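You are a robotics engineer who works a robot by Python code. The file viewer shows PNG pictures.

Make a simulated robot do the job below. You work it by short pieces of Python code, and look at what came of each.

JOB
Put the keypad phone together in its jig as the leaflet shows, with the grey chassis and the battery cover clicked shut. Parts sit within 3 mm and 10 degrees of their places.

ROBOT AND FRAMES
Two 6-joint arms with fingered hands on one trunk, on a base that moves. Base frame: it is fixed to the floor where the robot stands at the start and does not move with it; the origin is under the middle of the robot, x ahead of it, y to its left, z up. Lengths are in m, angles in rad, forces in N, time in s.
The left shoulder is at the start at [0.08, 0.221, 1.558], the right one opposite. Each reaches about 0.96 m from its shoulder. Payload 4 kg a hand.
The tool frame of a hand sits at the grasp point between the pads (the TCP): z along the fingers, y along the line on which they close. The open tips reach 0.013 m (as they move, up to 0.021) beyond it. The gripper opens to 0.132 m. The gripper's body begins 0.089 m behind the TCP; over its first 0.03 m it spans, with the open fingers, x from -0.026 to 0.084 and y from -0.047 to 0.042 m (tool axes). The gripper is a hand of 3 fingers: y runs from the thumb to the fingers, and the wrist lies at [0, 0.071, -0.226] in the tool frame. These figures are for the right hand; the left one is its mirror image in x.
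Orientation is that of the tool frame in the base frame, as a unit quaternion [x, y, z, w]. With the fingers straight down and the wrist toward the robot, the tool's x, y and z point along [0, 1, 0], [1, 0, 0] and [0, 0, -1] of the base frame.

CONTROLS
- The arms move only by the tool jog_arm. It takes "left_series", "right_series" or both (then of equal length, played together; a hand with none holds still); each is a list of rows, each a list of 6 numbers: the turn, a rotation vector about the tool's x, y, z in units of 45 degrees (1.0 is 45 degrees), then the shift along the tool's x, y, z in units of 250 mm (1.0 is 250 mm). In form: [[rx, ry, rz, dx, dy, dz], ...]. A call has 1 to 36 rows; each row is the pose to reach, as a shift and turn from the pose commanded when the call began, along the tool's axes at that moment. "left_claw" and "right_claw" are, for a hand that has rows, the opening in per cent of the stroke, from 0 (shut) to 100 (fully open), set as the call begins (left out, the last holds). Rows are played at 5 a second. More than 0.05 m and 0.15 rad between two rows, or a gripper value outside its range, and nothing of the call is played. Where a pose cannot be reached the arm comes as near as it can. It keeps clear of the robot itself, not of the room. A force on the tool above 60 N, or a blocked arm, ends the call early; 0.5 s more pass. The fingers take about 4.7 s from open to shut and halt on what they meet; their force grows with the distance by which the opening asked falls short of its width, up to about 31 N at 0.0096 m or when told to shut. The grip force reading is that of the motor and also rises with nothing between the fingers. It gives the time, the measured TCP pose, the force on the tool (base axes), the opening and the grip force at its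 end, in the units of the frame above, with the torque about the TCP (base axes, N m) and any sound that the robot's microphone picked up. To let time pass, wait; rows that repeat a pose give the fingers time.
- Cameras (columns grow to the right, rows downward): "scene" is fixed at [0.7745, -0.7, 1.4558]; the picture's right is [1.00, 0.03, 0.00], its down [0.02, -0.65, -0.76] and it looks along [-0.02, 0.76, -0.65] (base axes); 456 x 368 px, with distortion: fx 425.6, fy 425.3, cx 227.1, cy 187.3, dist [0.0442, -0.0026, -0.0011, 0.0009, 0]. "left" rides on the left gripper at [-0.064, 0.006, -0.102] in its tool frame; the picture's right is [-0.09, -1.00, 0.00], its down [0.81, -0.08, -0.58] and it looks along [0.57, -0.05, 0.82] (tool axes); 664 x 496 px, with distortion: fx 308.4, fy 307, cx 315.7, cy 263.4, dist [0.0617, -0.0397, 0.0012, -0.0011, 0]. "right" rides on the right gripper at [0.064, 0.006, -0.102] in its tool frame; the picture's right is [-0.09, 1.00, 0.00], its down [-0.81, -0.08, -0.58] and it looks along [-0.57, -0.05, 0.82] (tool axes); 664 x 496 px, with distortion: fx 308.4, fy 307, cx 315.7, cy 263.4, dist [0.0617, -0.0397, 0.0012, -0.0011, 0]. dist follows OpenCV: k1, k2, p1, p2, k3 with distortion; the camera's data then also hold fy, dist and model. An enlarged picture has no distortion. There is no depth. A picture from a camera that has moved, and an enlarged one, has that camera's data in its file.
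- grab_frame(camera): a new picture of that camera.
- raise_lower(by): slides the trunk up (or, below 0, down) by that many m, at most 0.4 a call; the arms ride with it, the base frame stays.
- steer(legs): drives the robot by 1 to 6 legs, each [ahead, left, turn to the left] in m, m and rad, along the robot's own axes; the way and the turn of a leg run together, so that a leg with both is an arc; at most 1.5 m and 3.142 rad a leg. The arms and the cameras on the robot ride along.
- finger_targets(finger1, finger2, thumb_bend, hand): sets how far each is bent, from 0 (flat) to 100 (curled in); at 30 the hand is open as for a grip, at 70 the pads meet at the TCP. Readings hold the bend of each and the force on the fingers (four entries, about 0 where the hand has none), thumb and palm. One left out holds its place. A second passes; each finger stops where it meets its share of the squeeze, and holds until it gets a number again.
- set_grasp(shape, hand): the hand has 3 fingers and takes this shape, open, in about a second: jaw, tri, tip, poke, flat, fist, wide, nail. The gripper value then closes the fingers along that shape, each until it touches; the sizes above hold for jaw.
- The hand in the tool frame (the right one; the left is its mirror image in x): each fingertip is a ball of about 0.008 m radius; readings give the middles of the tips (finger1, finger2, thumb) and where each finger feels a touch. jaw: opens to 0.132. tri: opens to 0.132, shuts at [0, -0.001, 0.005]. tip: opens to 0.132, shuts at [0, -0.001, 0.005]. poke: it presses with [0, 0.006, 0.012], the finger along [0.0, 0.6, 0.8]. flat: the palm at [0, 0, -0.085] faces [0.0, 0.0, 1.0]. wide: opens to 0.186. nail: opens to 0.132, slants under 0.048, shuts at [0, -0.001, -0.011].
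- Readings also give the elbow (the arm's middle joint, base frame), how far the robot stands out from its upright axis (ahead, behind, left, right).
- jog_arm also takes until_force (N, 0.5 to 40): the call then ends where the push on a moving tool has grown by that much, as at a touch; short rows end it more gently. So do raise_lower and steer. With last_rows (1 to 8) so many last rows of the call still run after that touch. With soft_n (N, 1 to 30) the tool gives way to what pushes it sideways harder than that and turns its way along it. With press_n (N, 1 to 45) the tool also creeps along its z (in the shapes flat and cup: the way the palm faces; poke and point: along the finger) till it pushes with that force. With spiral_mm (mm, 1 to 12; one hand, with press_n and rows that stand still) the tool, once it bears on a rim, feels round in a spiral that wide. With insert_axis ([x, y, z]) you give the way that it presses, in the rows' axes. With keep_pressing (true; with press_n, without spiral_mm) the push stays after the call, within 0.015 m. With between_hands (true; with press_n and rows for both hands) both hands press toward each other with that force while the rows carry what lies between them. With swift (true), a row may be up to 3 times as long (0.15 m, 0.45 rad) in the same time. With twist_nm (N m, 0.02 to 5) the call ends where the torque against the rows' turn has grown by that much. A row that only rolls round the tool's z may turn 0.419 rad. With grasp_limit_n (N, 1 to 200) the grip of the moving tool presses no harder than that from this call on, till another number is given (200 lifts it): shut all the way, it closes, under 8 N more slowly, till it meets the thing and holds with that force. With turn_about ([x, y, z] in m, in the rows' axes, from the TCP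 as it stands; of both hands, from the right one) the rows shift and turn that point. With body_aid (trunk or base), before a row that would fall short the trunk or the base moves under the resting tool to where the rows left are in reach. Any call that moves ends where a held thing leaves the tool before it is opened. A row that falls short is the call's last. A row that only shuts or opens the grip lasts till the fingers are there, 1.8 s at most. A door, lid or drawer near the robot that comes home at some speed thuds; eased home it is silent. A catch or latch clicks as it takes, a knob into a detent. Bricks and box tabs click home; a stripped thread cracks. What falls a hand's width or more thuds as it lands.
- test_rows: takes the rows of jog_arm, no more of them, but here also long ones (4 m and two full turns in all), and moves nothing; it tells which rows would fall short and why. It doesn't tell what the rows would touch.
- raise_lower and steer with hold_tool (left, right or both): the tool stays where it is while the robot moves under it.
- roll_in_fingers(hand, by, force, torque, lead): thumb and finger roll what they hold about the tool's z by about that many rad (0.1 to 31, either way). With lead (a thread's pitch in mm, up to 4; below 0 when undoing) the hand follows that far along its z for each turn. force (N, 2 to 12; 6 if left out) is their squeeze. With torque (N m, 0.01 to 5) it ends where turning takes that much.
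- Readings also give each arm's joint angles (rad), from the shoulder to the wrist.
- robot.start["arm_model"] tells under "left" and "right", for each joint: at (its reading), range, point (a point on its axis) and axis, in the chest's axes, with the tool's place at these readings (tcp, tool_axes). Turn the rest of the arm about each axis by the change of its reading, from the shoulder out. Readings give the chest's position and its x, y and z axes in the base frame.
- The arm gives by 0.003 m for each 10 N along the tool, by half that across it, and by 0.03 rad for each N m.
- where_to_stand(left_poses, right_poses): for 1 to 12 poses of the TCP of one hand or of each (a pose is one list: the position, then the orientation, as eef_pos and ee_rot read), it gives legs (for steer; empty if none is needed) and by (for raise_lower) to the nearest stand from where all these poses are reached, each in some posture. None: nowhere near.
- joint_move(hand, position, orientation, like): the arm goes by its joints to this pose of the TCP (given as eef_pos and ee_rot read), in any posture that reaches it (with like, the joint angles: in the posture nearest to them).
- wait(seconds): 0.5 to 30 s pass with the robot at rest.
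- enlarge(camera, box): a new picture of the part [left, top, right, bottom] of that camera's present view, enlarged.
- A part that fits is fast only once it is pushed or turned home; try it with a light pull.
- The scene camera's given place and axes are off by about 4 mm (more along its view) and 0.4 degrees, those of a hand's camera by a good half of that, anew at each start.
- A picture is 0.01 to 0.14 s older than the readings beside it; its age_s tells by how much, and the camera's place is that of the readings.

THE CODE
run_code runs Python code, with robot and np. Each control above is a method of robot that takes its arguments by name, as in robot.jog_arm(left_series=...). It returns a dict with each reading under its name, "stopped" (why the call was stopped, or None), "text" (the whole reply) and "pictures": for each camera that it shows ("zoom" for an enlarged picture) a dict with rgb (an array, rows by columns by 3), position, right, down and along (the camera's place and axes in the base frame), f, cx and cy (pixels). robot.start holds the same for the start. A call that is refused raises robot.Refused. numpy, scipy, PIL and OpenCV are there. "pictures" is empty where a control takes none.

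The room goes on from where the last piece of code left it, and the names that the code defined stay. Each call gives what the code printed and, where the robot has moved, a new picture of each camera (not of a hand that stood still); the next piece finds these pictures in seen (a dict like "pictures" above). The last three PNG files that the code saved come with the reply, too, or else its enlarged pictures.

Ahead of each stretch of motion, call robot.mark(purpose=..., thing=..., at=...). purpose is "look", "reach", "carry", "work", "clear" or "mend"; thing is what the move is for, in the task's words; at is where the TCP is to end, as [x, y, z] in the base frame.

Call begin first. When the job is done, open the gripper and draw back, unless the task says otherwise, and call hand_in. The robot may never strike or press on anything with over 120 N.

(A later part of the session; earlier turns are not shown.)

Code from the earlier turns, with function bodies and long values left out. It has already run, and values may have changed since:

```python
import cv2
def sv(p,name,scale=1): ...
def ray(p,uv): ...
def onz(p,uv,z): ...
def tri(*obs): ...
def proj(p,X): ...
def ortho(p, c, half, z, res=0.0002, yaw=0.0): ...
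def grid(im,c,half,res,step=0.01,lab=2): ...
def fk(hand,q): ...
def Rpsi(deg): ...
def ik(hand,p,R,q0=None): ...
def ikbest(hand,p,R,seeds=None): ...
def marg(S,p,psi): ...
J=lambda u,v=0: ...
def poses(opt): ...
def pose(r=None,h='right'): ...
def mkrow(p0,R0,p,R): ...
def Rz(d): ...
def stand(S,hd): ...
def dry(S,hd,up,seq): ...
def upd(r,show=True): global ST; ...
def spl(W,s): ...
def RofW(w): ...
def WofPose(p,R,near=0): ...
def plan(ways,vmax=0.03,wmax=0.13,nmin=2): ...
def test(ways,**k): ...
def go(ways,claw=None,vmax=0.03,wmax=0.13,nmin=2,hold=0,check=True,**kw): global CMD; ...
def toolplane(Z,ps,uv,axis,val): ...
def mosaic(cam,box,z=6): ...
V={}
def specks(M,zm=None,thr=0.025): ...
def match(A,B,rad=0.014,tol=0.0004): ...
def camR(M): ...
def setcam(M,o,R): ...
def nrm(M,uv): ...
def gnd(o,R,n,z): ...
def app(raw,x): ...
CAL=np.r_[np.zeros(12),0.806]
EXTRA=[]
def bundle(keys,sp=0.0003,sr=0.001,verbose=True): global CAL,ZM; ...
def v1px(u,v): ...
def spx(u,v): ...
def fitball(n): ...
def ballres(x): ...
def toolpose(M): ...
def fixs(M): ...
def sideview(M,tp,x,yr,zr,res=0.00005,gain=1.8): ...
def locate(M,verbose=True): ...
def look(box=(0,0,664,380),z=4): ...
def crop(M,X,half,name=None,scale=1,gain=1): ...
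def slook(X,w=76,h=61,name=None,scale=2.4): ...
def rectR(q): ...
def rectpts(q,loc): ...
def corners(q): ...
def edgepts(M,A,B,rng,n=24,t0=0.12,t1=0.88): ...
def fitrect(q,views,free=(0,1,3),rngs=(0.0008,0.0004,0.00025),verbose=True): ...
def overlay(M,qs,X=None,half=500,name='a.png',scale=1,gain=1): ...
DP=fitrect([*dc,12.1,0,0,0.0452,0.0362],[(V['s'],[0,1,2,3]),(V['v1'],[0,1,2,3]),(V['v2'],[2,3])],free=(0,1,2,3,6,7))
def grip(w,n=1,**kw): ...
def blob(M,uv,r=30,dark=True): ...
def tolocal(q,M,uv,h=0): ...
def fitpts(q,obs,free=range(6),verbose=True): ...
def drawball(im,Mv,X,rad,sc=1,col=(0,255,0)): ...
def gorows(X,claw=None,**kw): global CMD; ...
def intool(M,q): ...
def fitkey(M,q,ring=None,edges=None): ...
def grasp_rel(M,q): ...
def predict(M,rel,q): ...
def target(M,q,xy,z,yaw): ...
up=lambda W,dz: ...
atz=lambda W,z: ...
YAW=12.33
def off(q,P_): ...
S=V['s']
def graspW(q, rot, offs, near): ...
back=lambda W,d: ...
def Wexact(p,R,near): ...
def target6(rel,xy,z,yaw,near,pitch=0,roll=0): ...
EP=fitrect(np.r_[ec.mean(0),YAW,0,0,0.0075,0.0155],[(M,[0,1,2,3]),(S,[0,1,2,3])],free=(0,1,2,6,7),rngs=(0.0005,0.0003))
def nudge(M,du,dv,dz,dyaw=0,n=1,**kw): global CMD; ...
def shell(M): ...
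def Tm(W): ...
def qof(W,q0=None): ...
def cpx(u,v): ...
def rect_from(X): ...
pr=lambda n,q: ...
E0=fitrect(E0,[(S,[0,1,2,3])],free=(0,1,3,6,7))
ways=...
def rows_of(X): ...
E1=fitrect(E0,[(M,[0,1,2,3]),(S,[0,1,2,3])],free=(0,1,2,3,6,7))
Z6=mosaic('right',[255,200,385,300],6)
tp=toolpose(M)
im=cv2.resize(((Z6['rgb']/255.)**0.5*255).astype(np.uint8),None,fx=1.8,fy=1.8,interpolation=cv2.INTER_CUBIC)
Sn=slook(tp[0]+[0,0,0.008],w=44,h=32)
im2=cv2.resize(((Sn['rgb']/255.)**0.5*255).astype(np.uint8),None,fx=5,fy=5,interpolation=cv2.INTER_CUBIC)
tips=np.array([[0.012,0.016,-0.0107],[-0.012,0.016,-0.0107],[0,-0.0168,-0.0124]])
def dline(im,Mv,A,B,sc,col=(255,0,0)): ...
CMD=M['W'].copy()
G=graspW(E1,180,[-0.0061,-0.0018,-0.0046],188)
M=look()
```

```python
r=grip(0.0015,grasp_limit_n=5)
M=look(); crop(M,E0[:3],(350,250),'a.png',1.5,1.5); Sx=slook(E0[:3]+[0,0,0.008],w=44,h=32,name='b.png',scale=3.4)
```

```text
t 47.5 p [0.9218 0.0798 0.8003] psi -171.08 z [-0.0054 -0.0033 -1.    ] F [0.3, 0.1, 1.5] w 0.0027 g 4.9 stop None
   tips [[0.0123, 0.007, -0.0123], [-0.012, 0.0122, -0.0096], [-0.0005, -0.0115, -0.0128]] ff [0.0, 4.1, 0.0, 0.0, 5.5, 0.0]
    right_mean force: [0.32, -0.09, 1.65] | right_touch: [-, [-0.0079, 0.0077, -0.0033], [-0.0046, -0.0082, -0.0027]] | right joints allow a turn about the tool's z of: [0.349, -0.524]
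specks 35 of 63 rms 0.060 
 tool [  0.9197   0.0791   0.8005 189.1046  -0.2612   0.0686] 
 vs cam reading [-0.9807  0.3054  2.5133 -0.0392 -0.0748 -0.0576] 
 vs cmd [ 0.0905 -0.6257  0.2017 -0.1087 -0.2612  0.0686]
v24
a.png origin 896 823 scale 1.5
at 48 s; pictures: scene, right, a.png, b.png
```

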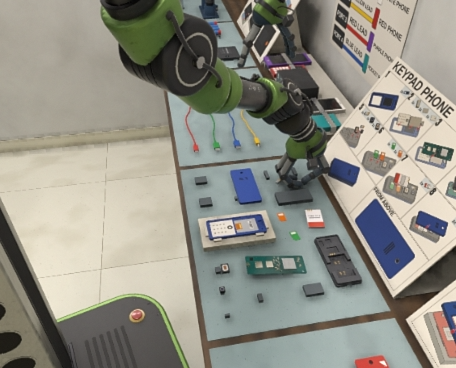

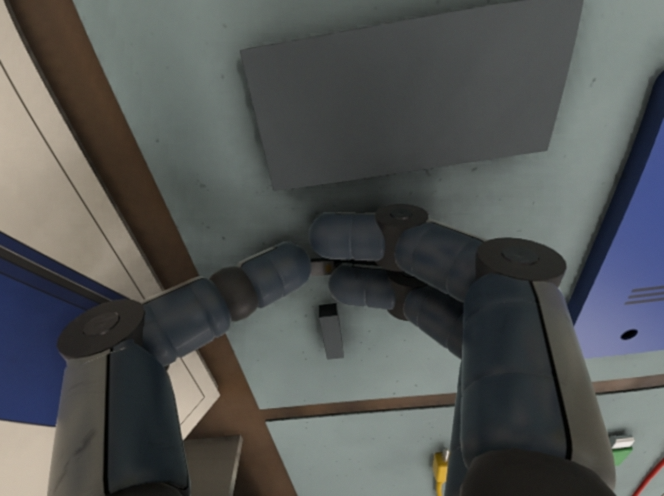

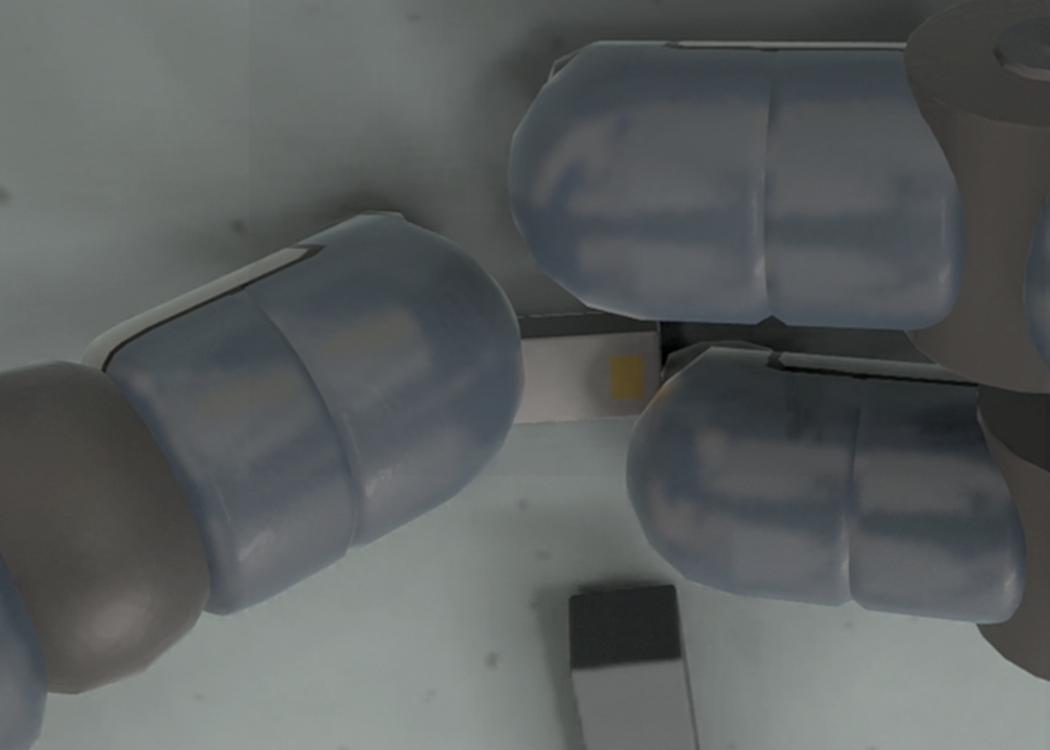

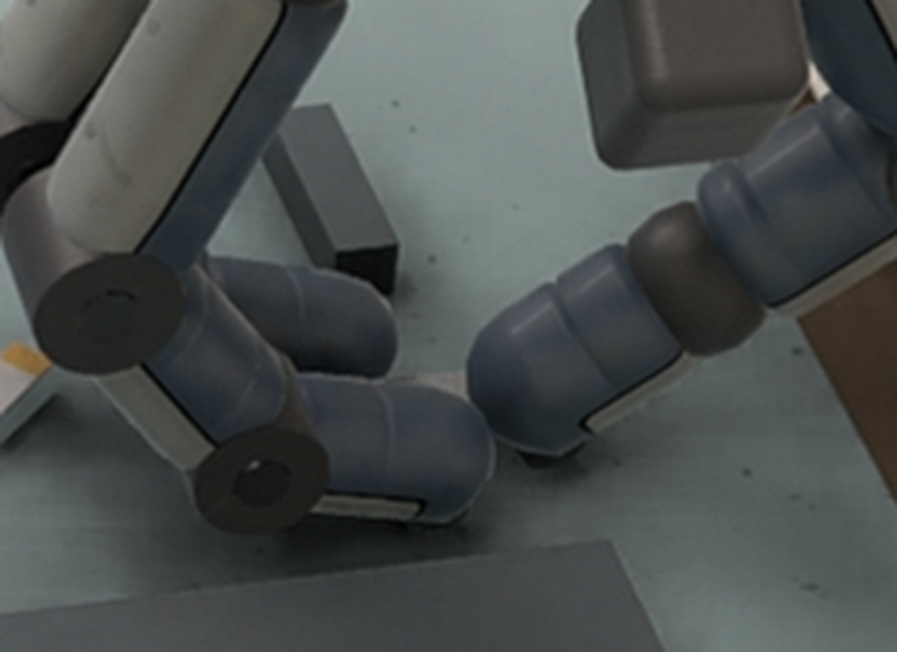

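```python
def zoomat(M,box=(255,200,385,310)):
    Z=mosaic('right',box,6); setcam(Z,M['position'],camR(M)); return Z
Z6=zoomat(M)
EE=[(2,0.1,0.55),(1,0.45,0.92),(3,0.18,0.55)]
q=E1.copy(); q[:3]=rectpts(E1,[-0.0013,0.0007])[0]
E2=fitrect(q,[(Z6,EE)],free=(0,1,3),rngs=(0.0006,0.0003)); print(intool(M,E2)*1000); overlay(Z6,[E2],half=(200,130),scale=2.5,gain=2,name='b.png')
REL=grasp_rel(M,E2); CMD=M['W'].copy()
EPs=EP.copy(); EPs[:3]+=shell(V['v21'])
T=target6(REL,EPs,0.829,YAW-90,102); print(T)
robot.mark(purpose='carry',thing='earpiece',at=[T[0],T[1],0.821])
w1=atz(CMD,0.835); w2=atz(T,0.842)
go([w1,w2,T],vmax=0.012,wmax=0.11)
M=look(); Z6=zoomat(M); q=predict(M,REL,E2); overlay(Z6,[q,EPs],half=(330,260),scale=1.6,gain=2)
E3=fitrect(q,[(Z6,EE)],free=(0,1,3),rngs=(0.0006,0.0003)); off(E3,EPs)
Sx=slook(EP[:3]+[0,0,0.008],w=44,h=32); overlay(Sx,[E3,EPs],half=(130,95),scale=3.5,name='c.png',gain=1.5);
```

```text
fit [918.85  86.32 804.85   8.02   0.     0.    14.7    6.79] res px [(2, 24, 0.2), (1, 24, 0.1), (3, 24, 0.2)]
[-7.282  -0.3099 -4.4085]
b.png origin 162 284 scale 2.5
[  0.8137  -0.0739   0.8246 103.4154  -0.2612   0.0686]
t 52.0 p [ 0.8151 -0.073   0.8231] psi 103.55 z [ 0.0035  0.0044 -1.    ] F [-0.6, 0.1, 0.2] w 0.0013 g 5.0 stop None
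   tips [[0.0116, 0.0058, -0.0115], [-0.012, 0.0122, -0.0096], [-0.0001, -0.0098, -0.0108]] ff [0.0, 4.0, 0.0, 0.0, 5.1, 0.0]
    right_touch: [-, [-0.0082, 0.0075, -0.0014], [-0.004, -0.0082, -0.0018]] | right joints allow a turn about the tool's z of: [4.189, -1.92]
    err [ 0.0014  0.0009 -0.0015  0.1382  0.0606 -0.3232]
specks 93 of 126 rms 0.081 
 tool [  0.8141  -0.0733   0.8234 103.5167  -0.299   -0.2225] 
 vs cam reading [-1.3347  0.2726  1.2714  0.0214 -0.0117  0.0607] 
 vs cmd [ 0.3827  0.5799 -1.2415  0.1014 -0.0378 -0.2911]
v25
a.png origin 32 154 scale 1.6
fit [820.81 -72.19 827.8  -77.7    0.04   0.29  14.7    6.79] res px [(2, 24, 0.5), (1, 24, 0.2), (3, 24, 0.3)]
offset u 0.03 v 0.33 z 7.15 yaw 89.97
c.png origin 5 4 scale 3.5
at 52 s; pictures: scene, right, b.png, a.png, c.png
```

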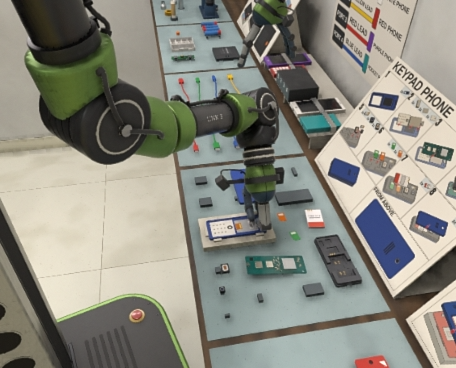

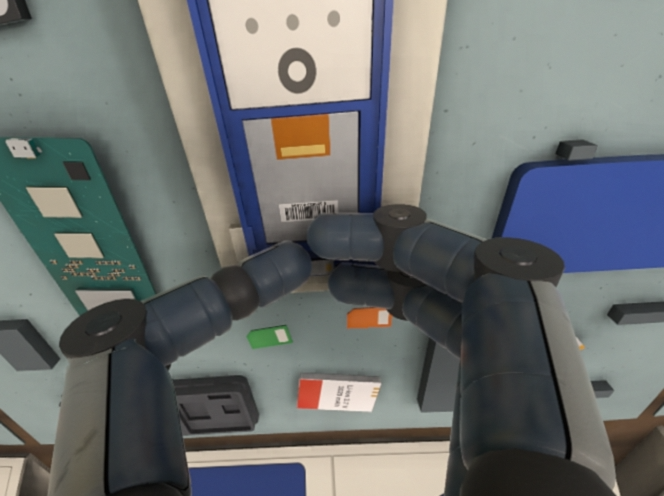

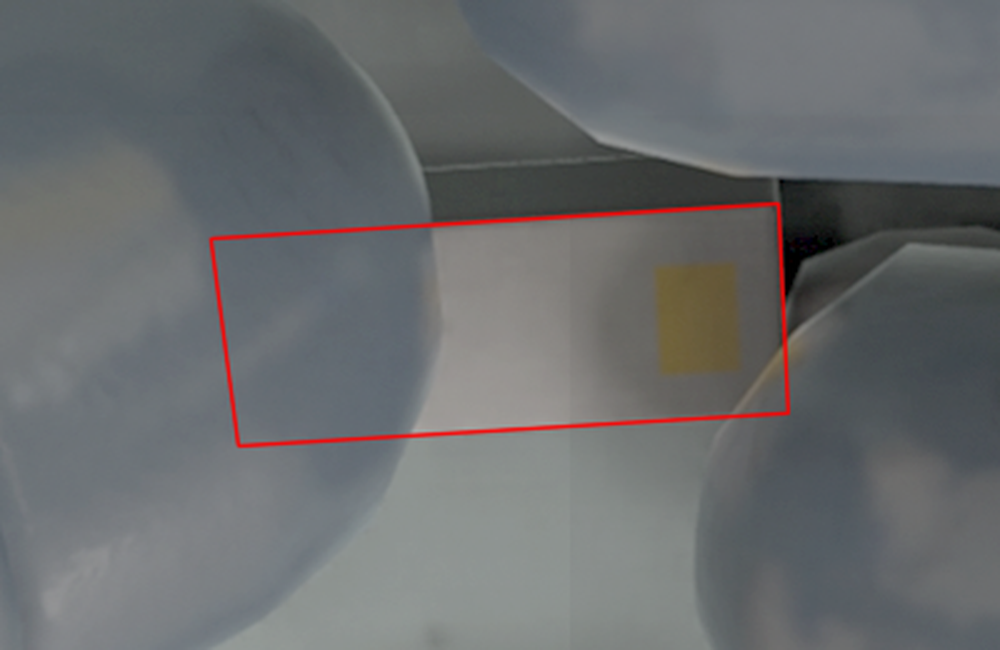

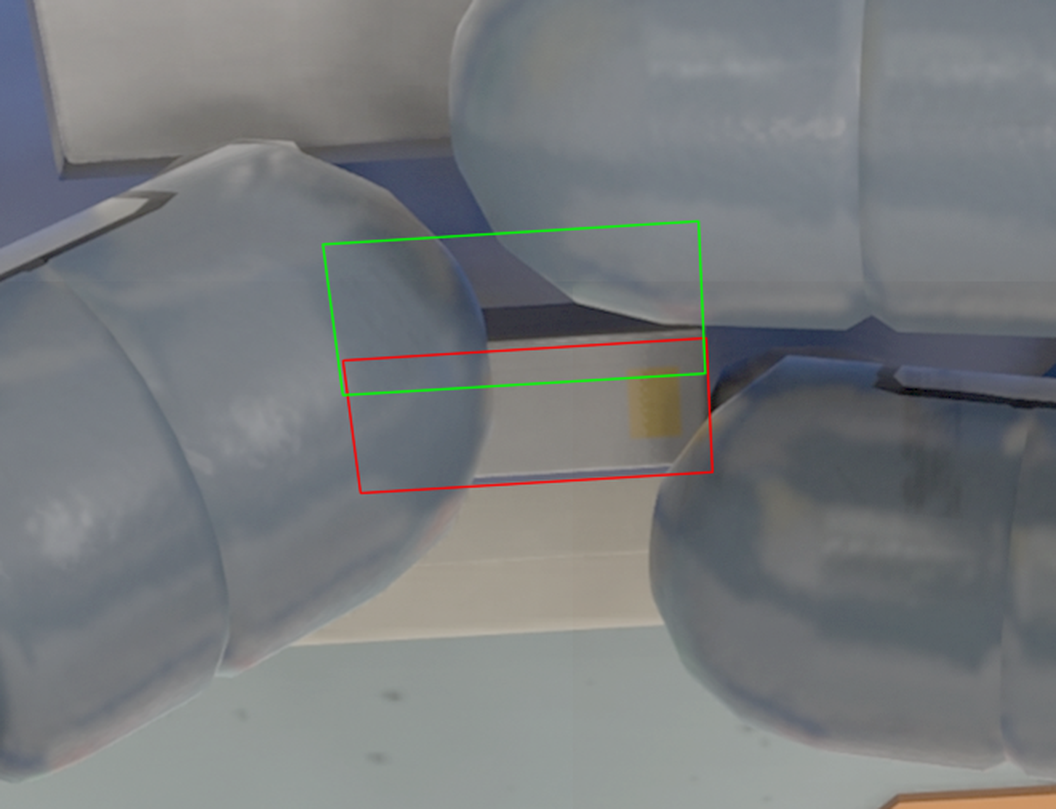

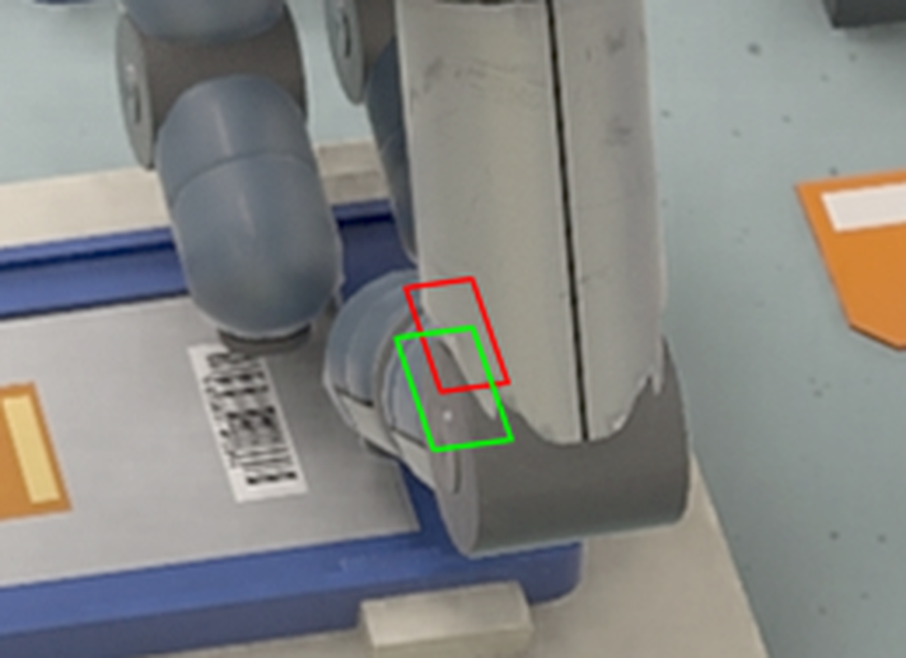

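```python
def slide(q,M,dz):
    q=q.copy(); d=q[:3]-M['position']; q[:3]+=d*dz/d[2]; return q
E3m=slide(E3,M,-0.00045); REL=grasp_rel(M,E3m); d=off(E3m,EPs)
sh2=fitrect(DP,[(M,[2,(1,0.3,0.9),(3,0.1,0.6)])],free=(0,1,3)); off(sh2,DP); print(EPs-EP)
nudge(M,-d[0],-d[1],(0.8214-M['W'][2])*1000,n=2)
M=look(); Z6=zoomat(M); q=predict(M,REL,E3m); E4=fitrect(q,[(Z6,EE)],free=(0,1,3),rngs=(0.0004,0.0003)); d=off(E4,EPs)
overlay(Z6,[E4,EPs],half=(330,260),scale=1.2,gain=2);
```

```text
offset u 0.36 v 0.31 z 6.70 yaw 89.97
fit [790.9  -78.81 820.86  12.63   0.     0.    45.72  36.75] res px [(2, 24, 0.2), (1, 24, 0.3), (3, 14, 1.0)]
offset u 0.19 v -0.05 z 0.00 yaw 0.34
[ 0.     -0.0006  0.      0.      0.      0.      0.      0.    ]
t 52.7 p [ 0.8143 -0.0747  0.8222] psi 103.55 z [ 0.0035  0.0044 -1.    ] F [0.5, 0.1, 0.0] w 0.0013 g 4.9 stop None
   tips [[0.0116, 0.0058, -0.0115], [-0.012, 0.0122, -0.0096], [-0.0001, -0.0098, -0.0108]] ff [0.0, 4.0, 0.0, 0.0, 5.1, 0.1]
    right_touch: [-, [-0.0076, 0.0067, -0.0027], [-0.0051, -0.0079, -0.0013]] | right joints allow a turn about the tool's z of: [4.189, -1.92]
    err [ 0.0005 -0.001   0.0008  0.0368  0.0985 -0.0321]
specks 89 of 129 rms 0.076 
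 tool [  0.8142  -0.0748   0.8219 103.5066  -0.303   -0.1763] 
 vs cam reading [-1.3551  0.1854  1.0492 -0.0681 -0.0184  0.0303] 
 vs cmd [ 0.4232 -1.1567  0.452  -0.0101 -0.004   0.0462]
v26
fit [821.27 -73.54 825.83 -77.11   0.05   0.24  14.7    6.79] res px [(2, 24, 0.4), (1, 24, 0.4), (3, 24, 0.3)]
offset u 0.20 v -1.09 z 5.19 yaw -89.44
a.png origin 32 149 scale 1.2
at 53 s; pictures: scene, a.png
```

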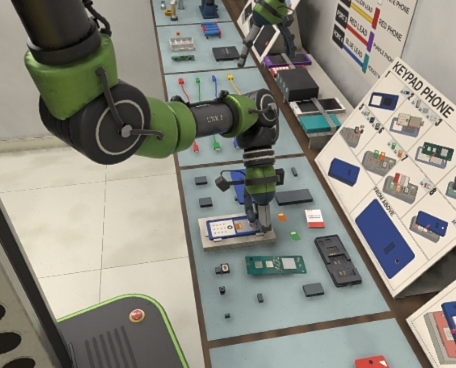

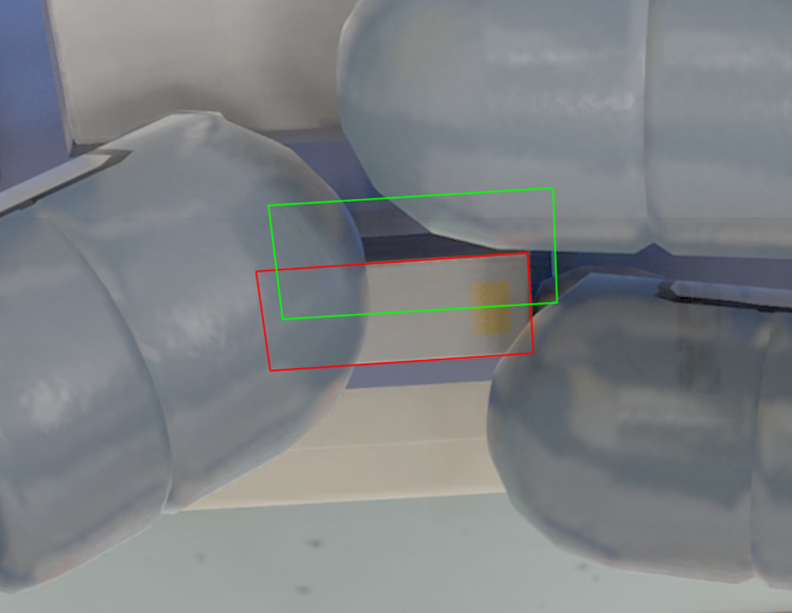

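```python
nudge(M,-0.1,0.75,-1.0,n=2)
M=look(); Z6=zoomat(M); q=predict(M,REL,E3m); E4=fitrect(q,[(Z6,EE)],free=(0,1,3),rngs=(0.0004,0.0003)); d=off(E4,EPs)
overlay(Z6,[E4,EPs],half=(330,260),scale=1.2,gain=2)
if abs(d[0])<0.45 and abs(d[1])<0.55:
    robot.mark(purpose='clear',thing='earpiece',at=list(M['W'][:3]))
    grip(0.016); M=look(); Z6=zoomat(M); overlay(Z6,[EPs],half=(330,260),scale=1.6,gain=2,name='b.png')
```

```text
t 53.3 p [ 0.8148 -0.0744  0.8212] psi 103.55 z [ 0.0035  0.0044 -1.    ] F [-0.3, 0.0, 0.2] w 0.0013 g 4.8 stop None
   tips [[0.0116, 0.0058, -0.0115], [-0.012, 0.0122, -0.0096], [-0.0001, -0.0098, -0.0108]] ff [0.0, 3.9, 0.0, 0.1, 5.1, 0.0]
    right_touch: [-, [-0.0082, 0.0071, -0.0021], [-0.004, -0.0078, -0.0023]] | right joints allow a turn about the tool's z of: [4.189, -1.92]
    err [ 0.0009 -0.0003  0.0003  0.0469  0.1024 -0.0784]
specks 90 of 124 rms 0.076 
 tool [  0.8137  -0.0745   0.8211 103.5082  -0.291   -0.1859] 
 vs cam reading [-1.0623  1.1752  2.2832 -0.068   0.0316  0.078 ] 
 vs cmd [-0.2664 -0.3305  0.2949  0.0016  0.0119 -0.0097]
v27
fit [820.76 -73.16 825.13 -76.93   0.03   0.25  14.7    6.79] res px [(2, 24, 0.5), (1, 24, 0.5), (3, 24, 0.3)]
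offset u -0.22 v -0.60 z 4.49 yaw -89.26
a.png origin 32 149 scale 1.2
at 53 s; pictures: scene, a.png
```

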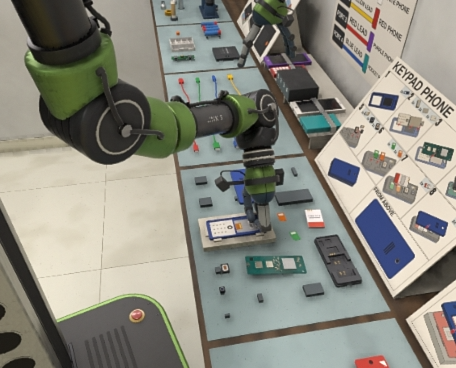

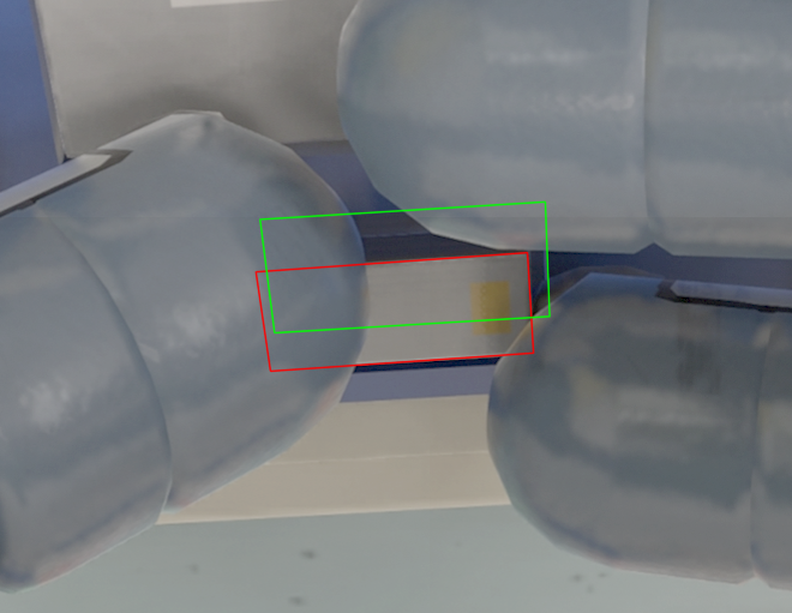

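```python
nudge(M,0.2,1.3,0,n=2)
M=look(); Z6=zoomat(M); q=predict(M,REL,E3m); E4=fitrect(q,[(Z6,EE)],free=(0,1,3),rngs=(0.0004,0.0003)); d=off(E4,EPs)
overlay(Z6,[E4,EPs],half=(330,260),scale=1.2,gain=2)
if abs(d[0])<0.45 and abs(d[1]-0.8)<0.5:
    robot.mark(purpose='clear',thing='earpiece',at=list(M['W'][:3]))
    grip(0.016); M=look(); Z6=zoomat(M); overlay(Z6,[EPs],half=(330,260),scale=1.6,gain=2,name='b.png')
```

```text
t 53.7 p [ 0.8145 -0.0739  0.8207] psi 103.55 z [ 0.0035  0.0044 -1.    ] F [-0.3, -0.3, -0.2] w 0.0013 g 5.5 stop None
   tips [[0.0116, 0.0058, -0.0115], [-0.012, 0.0122, -0.0096], [-0.0001, -0.0098, -0.0108]] ff [0.0, 4.0, 0.1, 0.0, 5.1, 0.0]
    right_touch: [-, [-0.0076, 0.0069, -0.0017], [-0.0038, -0.0077, -0.0012]] | right joints allow a turn about the tool's z of: [4.189, -1.92]
    err [ 0.0009 -0.0007 -0.0004  0.0454  0.0905 -0.0687]
specks 91 of 122 rms 0.078 
 tool [  0.8134  -0.0739   0.8206 103.5102  -0.2881  -0.1857] 
 vs cam reading [-1.5989  0.7254  1.3832  0.0114 -0.0292  0.1578] 
 vs cmd [-0.1772 -0.7264 -0.5043  0.002   0.003   0.0002]
v28
fit [820.5  -72.61 824.62 -77.24   0.03   0.25  14.7    6.79] res px [(2, 24, 0.2), (1, 24, 0.4), (3, 24, 0.5)]
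offset u -0.37 v -0.01 z 3.98 yaw -89.57
a.png origin 31 149 scale 1.2
at 54 s; pictures: scene, a.png
```

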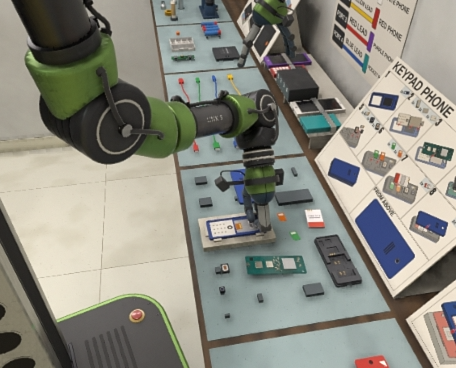

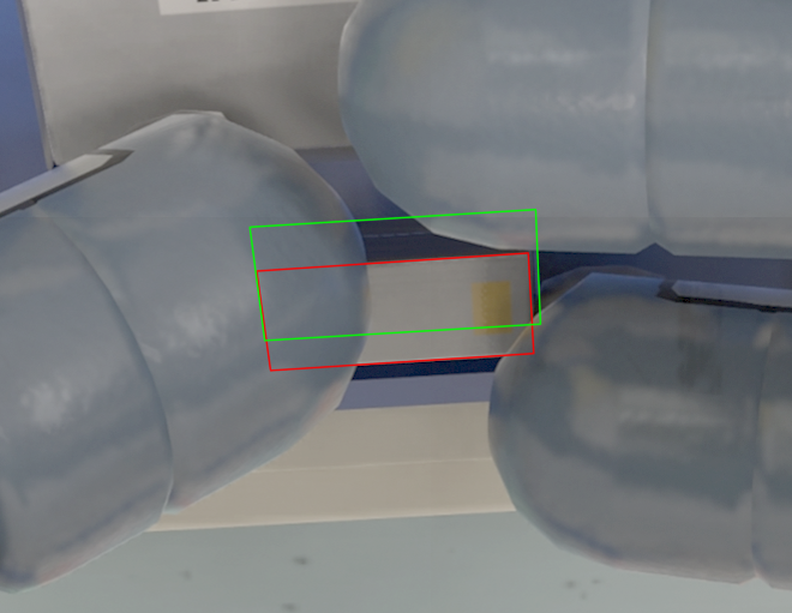

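```python
nudge(M,0.25,0.6,0,n=2)
M=look(); Z6=zoomat(M); q=predict(M,REL,E3m); E4=fitrect(q,[(Z6,EE)],free=(0,1,3),rngs=(0.0004,0.0003)); d=off(E4,EPs)
overlay(Z6,[E4,EPs],half=(330,260),scale=1.2,gain=2)
if abs(d[0])<0.5 and abs(d[1]-0.75)<0.55:
    robot.mark(purpose='clear',thing='earpiece',at=list(M['W'][:3]))
    grip(0.016); M=look(); Z6=zoomat(M); overlay(Z6,[EPs],half=(330,260),scale=1.6,gain=2,name='b.png')
```

```text
t 54.3 p [ 0.815  -0.0719  0.8214] psi 103.55 z [ 0.0035  0.0044 -1.    ] F [0.6, 0.2, -0.2] w 0.0013 g 4.8 stop None
   tips [[0.0116, 0.0058, -0.0115], [-0.012, 0.0122, -0.0096], [-0.0001, -0.0098, -0.0108]] ff [0.0, 4.0, 0.0, 0.1, 5.2, 0.0]
    right_touch: [-, [-0.0085, 0.0071, -0.0021], [-0.0037, -0.0083, -0.0016]] | right joints allow a turn about the tool's z of: [4.189, -1.92]
    err [ 0.0015  0.0013  0.0008  0.0434  0.0875 -0.0689]
specks 88 of 120 rms 0.076 
 tool [  0.814   -0.0723   0.8208 103.5244  -0.2963  -0.1687] 
 vs cam reading [-2.8777  0.0558  0.9471  0.0589 -0.0218  0.0996] 
 vs cmd [ 0.4743  0.9498  0.1776  0.0142 -0.0083  0.017 ]
v29
fit [821.06 -70.98 824.8  -77.31   0.04   0.24  14.7    6.79] res px [(2, 24, 0.4), (1, 24, 0.2), (3, 24, 0.2)]
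offset u 0.53 v 1.46 z 4.16 yaw -89.64
a.png origin 32 149 scale 1.2
at 54 s; pictures: scene, a.png
```

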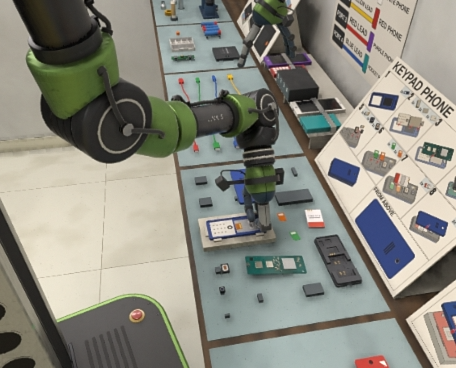

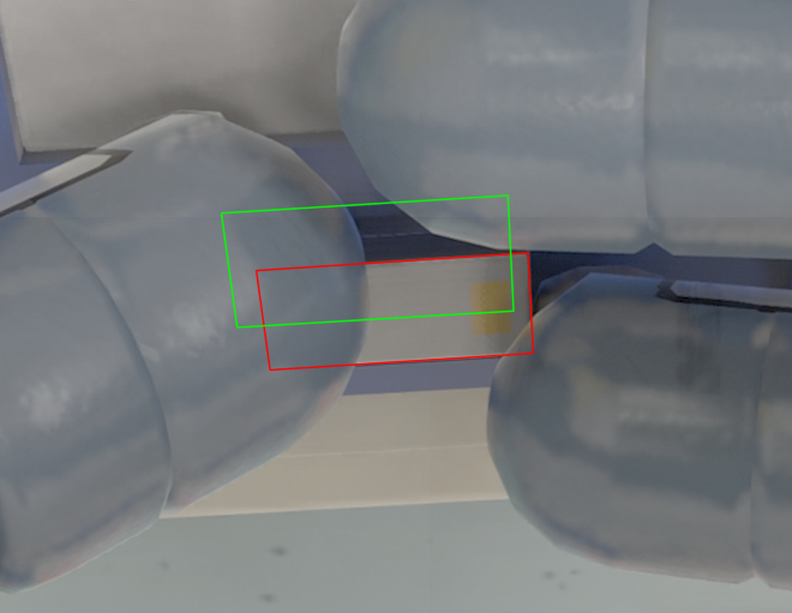

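```python
nudge(M,-0.35,-0.68,0,n=1)
M=look(); Z6=zoomat(M); q=predict(M,REL,E3m); E4=fitrect(q,[(Z6,EE)],free=(0,1,3),rngs=(0.0004,0.0003)); d=off(E4,EPs)
overlay(Z6,[E4,EPs],half=(330,260),scale=1.2,gain=2)
if abs(d[0])<0.5 and abs(d[1]-0.75)<0.6:
    robot.mark(purpose='clear',thing='earpiece',at=list(M['W'][:3]))
    grip(0.016); M=look(); Z6=zoomat(M); overlay(Z6,[EPs],half=(330,260),scale=1.6,gain=2,name='b.png')
```

```text
t 54.6 p [ 0.8149 -0.0719  0.8218] psi 103.55 z [ 0.0035  0.0044 -1.    ] F [-0.3, -0.1, 0.1] w 0.0013 g 5.4 stop None
   tips [[0.0116, 0.0058, -0.0115], [-0.012, 0.0122, -0.0096], [-0.0001, -0.0098, -0.0108]] ff [0.1, 4.0, 0.0, 0.0, 5.0, 0.0]
    right_touch: [-, [-0.0078, 0.0074, -0.0026], [-0.0034, -0.0086, -0.0028]] | right joints allow a turn about the tool's z of: [4.189, -1.92]
    err [ 0.0011  0.0011  0.001   0.0292  0.0958 -0.0859]
specks 88 of 120 rms 0.074 
 tool [  0.8139  -0.0721   0.8212 103.5291  -0.3112  -0.1863] 
 vs cam reading [-2.8238  0.2541  0.9617  0.0591 -0.015   0.0984] 
 vs cmd [ 0.0694  0.8867  0.3311  0.0048 -0.0149 -0.0176]
v30
fit [820.95 -70.85 825.13 -77.21   0.05   0.25  14.7    6.79] res px [(2, 24, 0.3), (1, 24, 0.4), (3, 24, 0.2)]
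offset u 0.45 v 1.61 z 4.49 yaw -89.54
a.png origin 31 149 scale 1.2
at 55 s; pictures: scene, a.png
```

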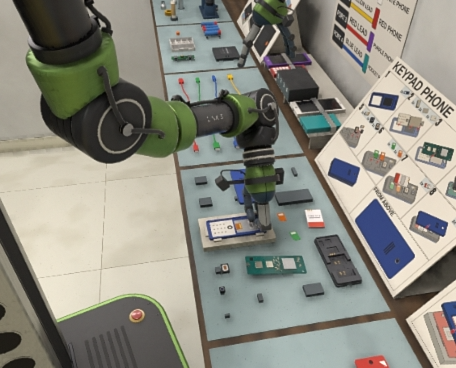

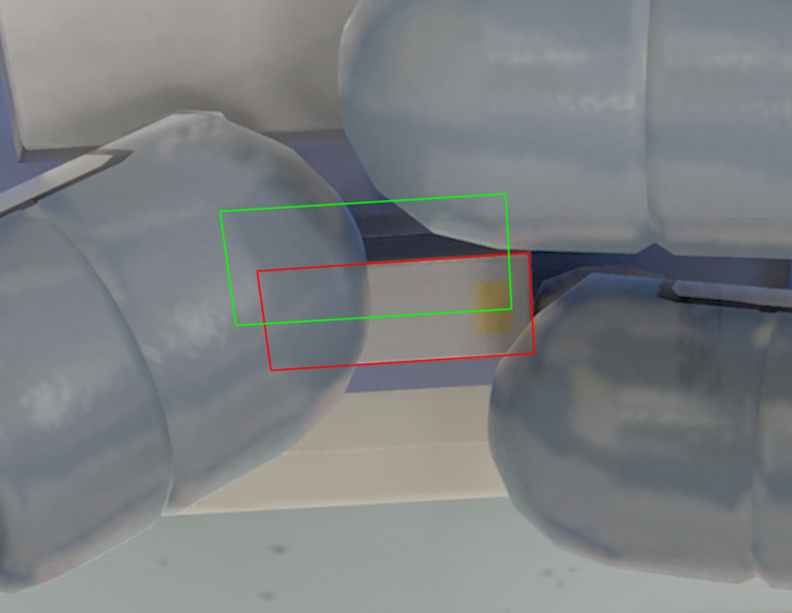

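```python
upd(robot.wait(seconds=0.5))
M=look(); Z6=zoomat(M); q=predict(M,REL,E3m); E4=fitrect(q,[(Z6,EE)],free=(0,1,3),rngs=(0.0004,0.0003)); d=off(E4,EPs)
overlay(Z6,[E4,EPs],half=(330,260),scale=1.2,gain=2)
if abs(d[0])<0.55 and abs(d[1]-0.75)<0.6:
    robot.mark(purpose='clear',thing='earpiece',at=list(M['W'][:3]))
    grip(0.016); M=look(); Z6=zoomat(M); overlay(Z6,[EPs],half=(330,260),scale=1.6,gain=2,name='b.png')
```

```text
t 55.1 p [ 0.8146 -0.0724  0.8214] psi 103.55 z [ 0.0035  0.0044 -1.    ] F [0.5, -0.4, 0.2] w 0.0013 g 5.3 stop None
   tips [[0.0116, 0.0058, -0.0115], [-0.012, 0.0122, -0.0096], [-0.0001, -0.0098, -0.0108]] ff [0.0, 4.0, 0.1, 0.1, 5.1, 0.1]
    right_mean force: [-0.05, -0.12, -0.56] | right_touch: [-, [-0.008, 0.0066, -0.0017], [-0.0045, -0.0088, -0.0022]]
specks 85 of 119 rms 0.072 
 tool [  0.8136  -0.0726   0.8209 103.5201  -0.3039  -0.1762] 
 vs cam reading [-2.8551  0.21    1.0203  0.0539 -0.0212  0.0984] 
 vs cmd [-0.1732  0.4109  0.0796 -0.0043 -0.0076 -0.0075]
v31
fit [820.72 -71.29 824.88 -76.87   0.05   0.24  14.7    6.79] res px [(2, 24, 0.4), (1, 24, 0.5), (3, 24, 0.5)]
offset u 0.14 v 1.23 z 4.24 yaw -89.20
a.png origin 32 149 scale 1.2
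t 56.4 p [ 0.8138 -0.0731  0.8209] psi 103.55 z [ 0.0035  0.0044 -1.    ] F [-0.4, -0.1, 0.0] w 0.0167 g 0.1 stop None
   tips [[0.0114, 0.0157, -0.011], [-0.0117, 0.0153, -0.0098], [-0.0005, -0.0174, -0.012]] ff [0.0, 0.0, 0.1, 0.0, 0.0, 0.1]
    right_mean force: [0.09, 0.0, 0.25] | right joints allow a turn about the tool's z of: [4.189, -1.92]
specks 86 of 112 rms 0.074 
 tool [  0.8135  -0.0728   0.8207 103.518   -0.3053  -0.1806] 
 vs cam reading [-1.0111 -0.2138 -0.541  -0.0925 -0.0679  0.049 ] 
 vs cmd [-0.3125  0.2511 -0.128  -0.0064 -0.009  -0.0119]
v32
b.png origin 15 115 scale 1.6
at 56 s; pictures: scene, right, a.png, b.png
```

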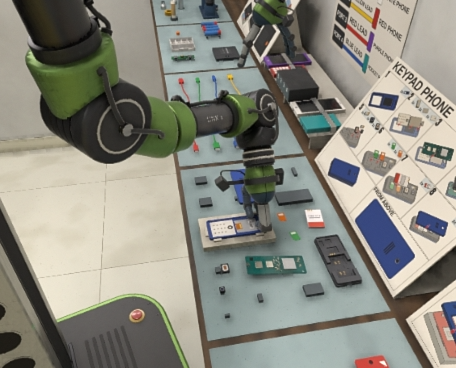

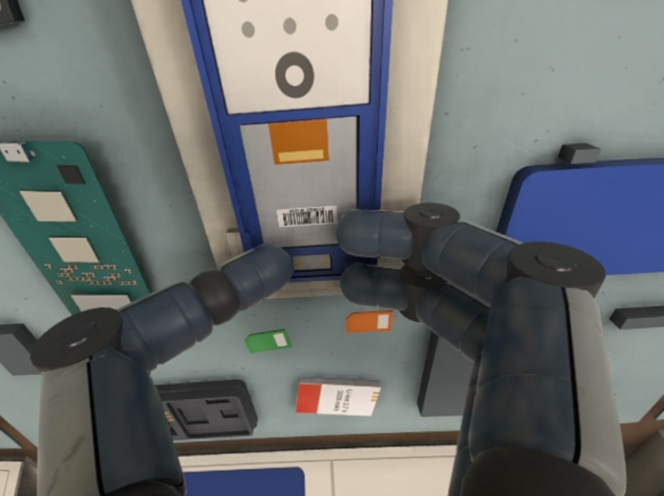

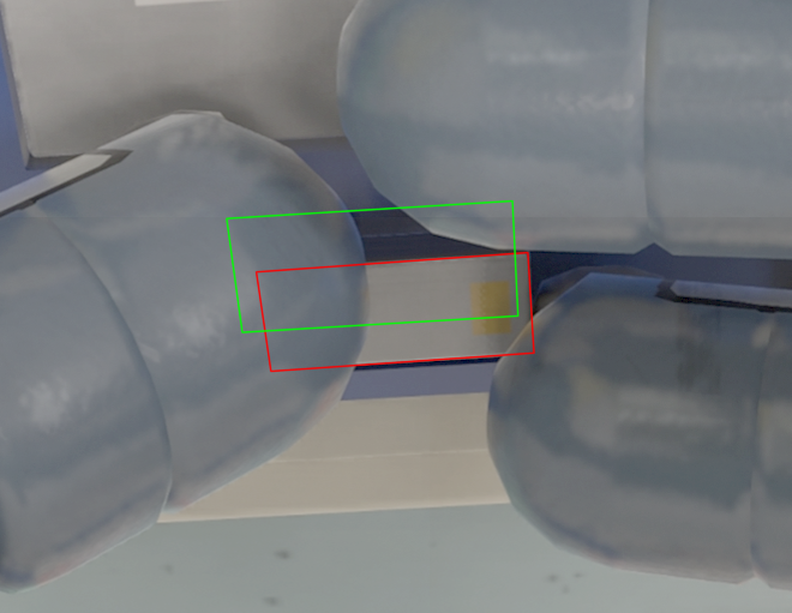

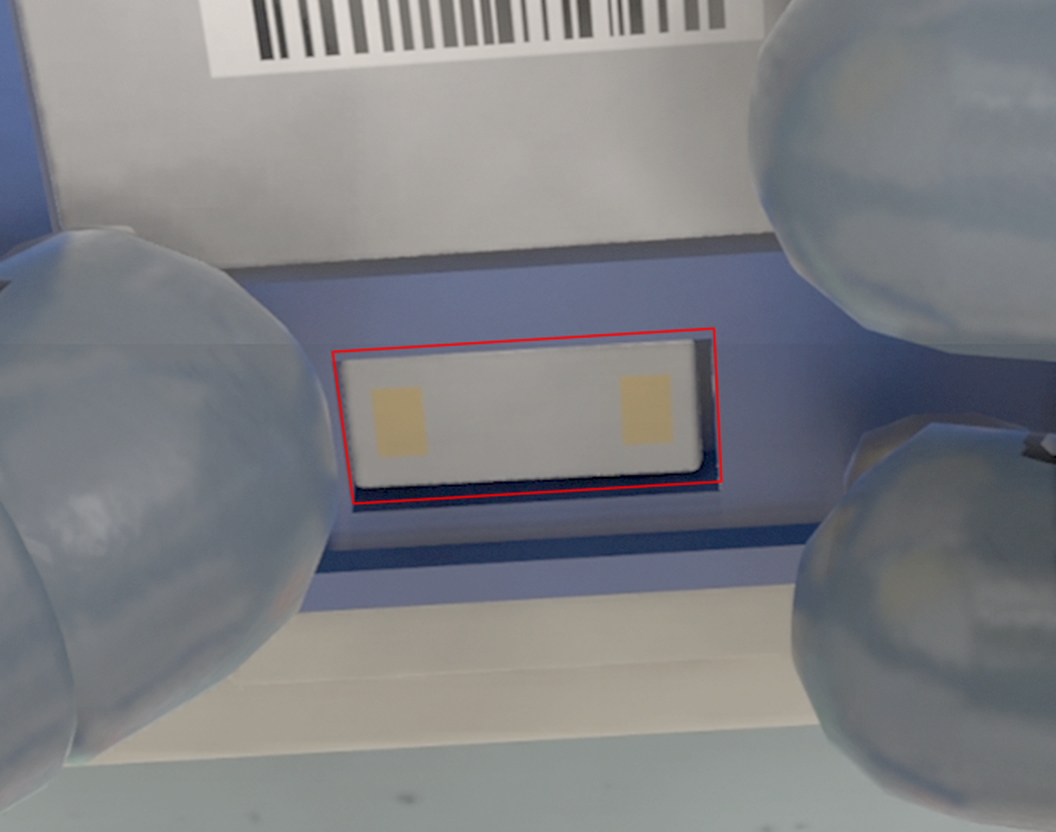

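```python
CAL0=CAL.copy()
EXTRA[:]=[lambda x:(x[6:9]-CAL0[6:9])/1e-5,lambda x:(x[9:12]-CAL0[9:12])/1e-5,lambda x:(x[12:13]-CAL0[12])/1e-5]
bundle(['v0','v1','v2','v6','v9','v10','v12','v22','v25','v32'],sp=0.0009,sr=0.0012)
for k in V:
    if k!='s': V[k]['W']=WofPose(*toolpose(V[k]),near=V[k].get('cmd',np.zeros(6))[3])
M=V['v32']; print(M['W'])
DP=fitrect(DP,[(S,[0,1,2,3]),(V['v1'],[0,1,2,3]),(V['v6'],[0,1,2,3])],free=(0,1,2,3,6,7),rngs=(0.0005,0.0003))
EP=fitrect(EP,[(V['v12'],[0,1,2,3]),(S,[0,1,2,3])],free=(0,1,2,6,7),rngs=(0.0005,0.0003))
e=fitrect(EP,[(M,[0,1,2,3])],free=(0,1),rngs=(0.0007,0.0003)); off(e,EP)
pc=np.array([onz(S,uv,z) for uv,z in [((729,601),0.806),((760,708),0.806),((406,715),0.811),((389,607),0.811)]])
print('hole',tri((S,(737.5,695.5)),(V['v9'],(658+140,470+107))),'chip',tri((S,(427,623)),(V['v0'],(811,92))))
sv(ortho(V['v9'],(0.85,-0.168),(0.07,0.035),0.808,0.00012),'a.png')
crop(V['v10'],[0.85,-0.168,0.808],(400,700),'b.png',0.8);
```

```text
v0 87 rms 0.043 dev [ 0.9446 -0.4984 -0.2252] [ 0.0298 -0.0175  0.0027]
v1 121 rms 0.057 dev [ 0.328  -1.0271 -0.5546] [-0.0412 -0.0856  0.0288]
v2 41 rms 0.048 dev [ 0.8023 -0.0081  0.2607] [ 0.0504  0.0427 -0.0027]
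v6 41 rms 0.053 dev [0.9172 0.959  2.166 ] [-0.0552  0.0006  0.0261]
v9 95 rms 0.052 dev [-0.4333  0.7312 -0.019 ] [-0.0161 -0.0971 -0.0632]
v10 79 rms 0.051 dev [-0.677   1.706   0.6479] [ 0.0473 -0.1161  0.0185]
v12 79 rms 0.058 dev [ 1.0191 -0.2053  1.2576] [-0.1259 -0.072   0.005 ]
v22 55 rms 0.050 dev [-1.9703 -1.0614  0.8064] [-0.0379  0.0819  0.0006]
v25 93 rms 0.063 dev [-0.5916 -0.1373  1.1603] [0.0112 0.0468 0.0319]
v32 86 rms 0.060 dev [-0.2745 -0.6061 -0.6638] [ 0.0707  0.0504 -0.0785]
scene [-2.6634  1.4597  1.2328] [-0.3387 -0.1871 -0.2566] 
mount [ 0.208   0.1005 -0.4091] [-0.0136  0.0665 -0.1655] sd [0.01 0.01 0.01] [0.0006 0.0006 0.0006] 
ZM 0.8021954769672434 9.996967233494321e-06
[  0.8142  -0.0731   0.8205 103.5317  -0.3179  -0.1973]
fit [791.14 -79.13 821.08  12.36   0.     0.    45.54  36.3 ] res px [(0, 24, 0.9), (1, 24, 0.2), (2, 24, 0.2), (3, 24, 0.6), (0, 24, 0.5), (1, 24, 1.4), (2, 24, 0.1), (3, 24, 0.3), (0, 24, 0.4), (1, 24, 0.2), (3, 24, 0.2)]
fit [821.38 -72.3  820.59  12.33   0.     0.     7.89  15.85] res px [(0, 24, 0.1), (1, 24, 0.0), (2, 24, 0.1), (3, 24, 0.1), (0, 24, 0.5), (1, 24, 0.2), (2, 24, 0.3), (3, 24, 0.4)]
fit [821.89 -72.88 820.59  12.33   0.     0.     7.89  15.85] res px [(0, 24, 0.0), (1, 24, 3.0), (2, 24, 0.1), (3, 24, 0.3)]
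offset u 0.37 v -0.68 z 0.00 yaw 0.00
hole (array([ 0.9007, -0.1815,  0.8036]), [np.float64(1.382444687352371e-05), np.float64(1.382444687332373e-05)]) chip (array([ 0.8017, -0.1624,  0.8121]), [np.float64(6.572299611046762e-05), np.float64(6.572299611052615e-05)])
b.png origin 65 374 scale 0.8
at 56 s; pictures: a.png, b.png
```

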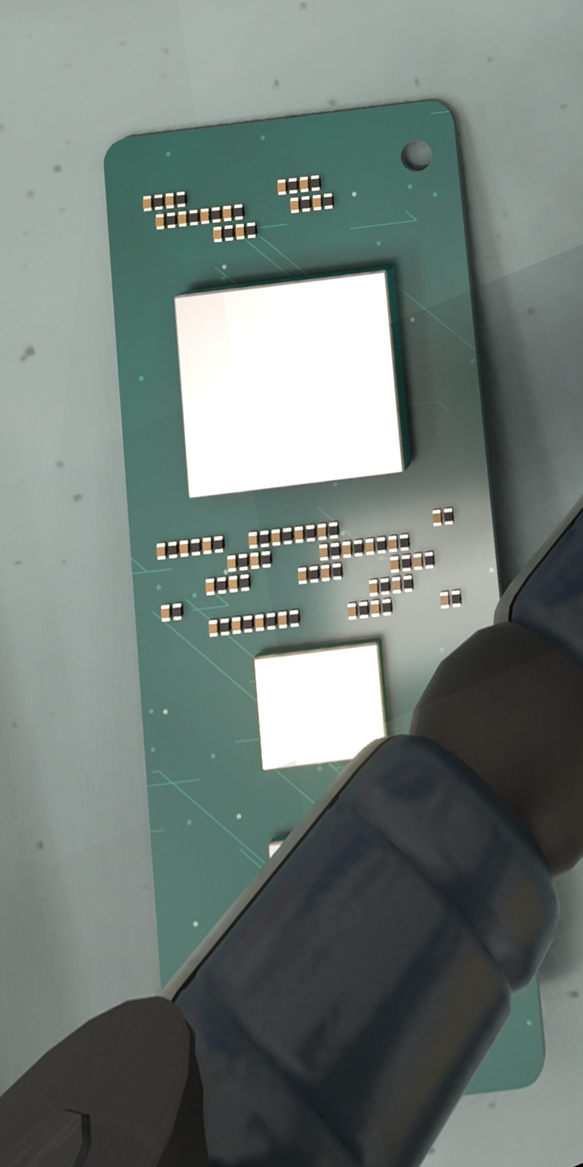

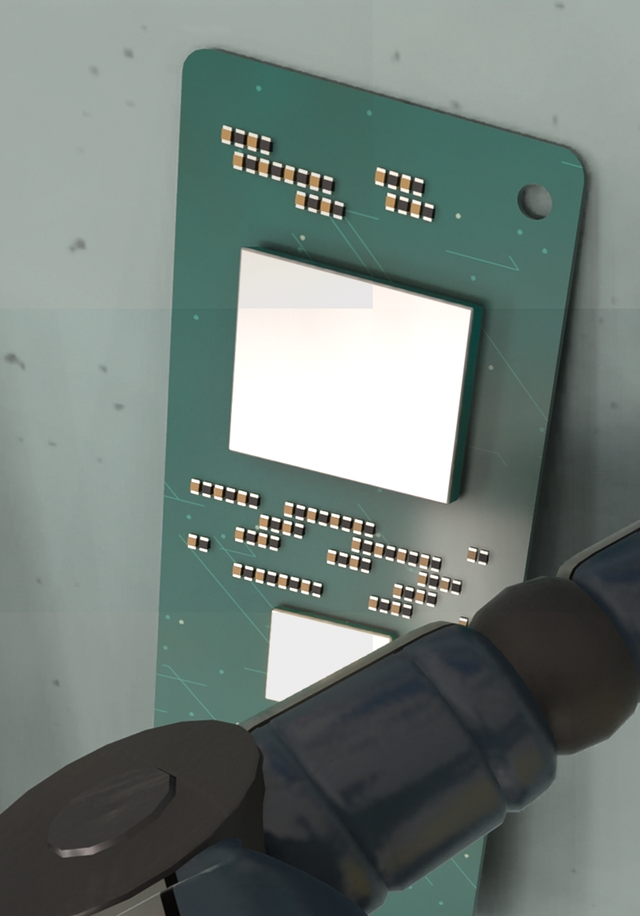

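```python
pc=np.array([onz(S,uv,z) for uv,z in [((729,601),0.8034),((760,708),0.8034),((406,715),0.8115),((389,607),0.8115)]])
B0=rect_from(pc); B0[4]=4.2; pr('pcb',B0)
B1=fitrect(B0,[(S,[0,2,3]),(V['v9'],[(3,0.3,0.9),(1,0.1,0.45),0]),(V['v0'],[(1,0.78,0.94),(3,0.06,0.17)]),(V['v6'],[2,(1,0.65,0.93)]),(V['v12'],[(1,0.55,0.75)]),(V['v32'],[(1,0.45,0.8)])],free=range(8),rngs=(0.001,0.0005,0.0003))
print(corners(B1))
overlay(V['v9'],[B1],half=(400,600),scale=0.8); overlay(V['v6'],[B1],X=rectpts(B1,[-0.045,0])[0],half=(350,350),name='b.png',scale=1.4,gain=1.5)
print('hole',tolocal(B1,V['v9'],(658+140,470+107)))
Mv=V['v12']
PH=DP.copy()
for n,uv,z in [('inner top end',(742+470,555+41),0.8226),('inner left',(742+217,555+190),0.8226),('inner right',(742+739,555+120),0.8226),('outer left',(742+190,555+190),0.8226),('outer right',(742+768,555+120),0.8226),('clip L',(742+245,555+255),0.8226),('clip R',(742+722,555+220),0.8226),('pin top',(742+664,555+113),0.8226),('pin base',(742+661,555+106),0.8207)]:
    print(n,Rz(-YAW)@(onz(Mv,uv,z)-DP[:3])*1000)
sv((255*(ortho(V['v8'],rectpts(DP,[-0.06,0])[0],(0.025,0.03),0.8226,0.00006,np.radians(YAW))/255.)**.6).astype(np.uint8),'c.png')
```

```text
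pcb [ 848.4 -170.7  807.4    6.7    4.2    0.   113.5   44. ]
fit [ 848.52 -170.79  807.77    6.93    4.61    0.1   114.75   43.8 ] res px [(0, 24, 1.0), (2, 24, 0.5), (3, 24, 0.0), (3, 24, 0.1), (1, 24, 0.0), (0, 24, 0.1), (1, 24, 0.0), (3, 24, 0.1), (2, 24, 0.1), (1, 6, 0.0), (1, 24, 0.0), (1, 21, 0.0)]
[[ 0.9027 -0.1422  0.8032]
 [ 0.9079 -0.1856  0.8031]
 [ 0.7944 -0.1994  0.8123]
 [ 0.7891 -0.156   0.8124]]
a.png origin 180 401 scale 0.8
b.png origin 2012 57 scale 1.4
hole [ 0.0506 -0.0169  0.    ]
inner top end [37.0832 -0.6482  1.5216]
inner left [25.8009 23.599   1.5216]
inner right [ 28.858  -23.2527   1.5216]
outer left [25.9686 26.0654  1.5216]
outer right [ 28.6839 -25.7425   1.5216]
clip L [19.4621 22.3114  1.5216]
clip R [ 19.9094 -21.8762   1.5216]
pin top [ 29.9132 -16.8053   1.5216]
pin base [ 29.9906 -16.6645  -0.3784]
at 56 s; pictures: a.png, b.png, c.png
```

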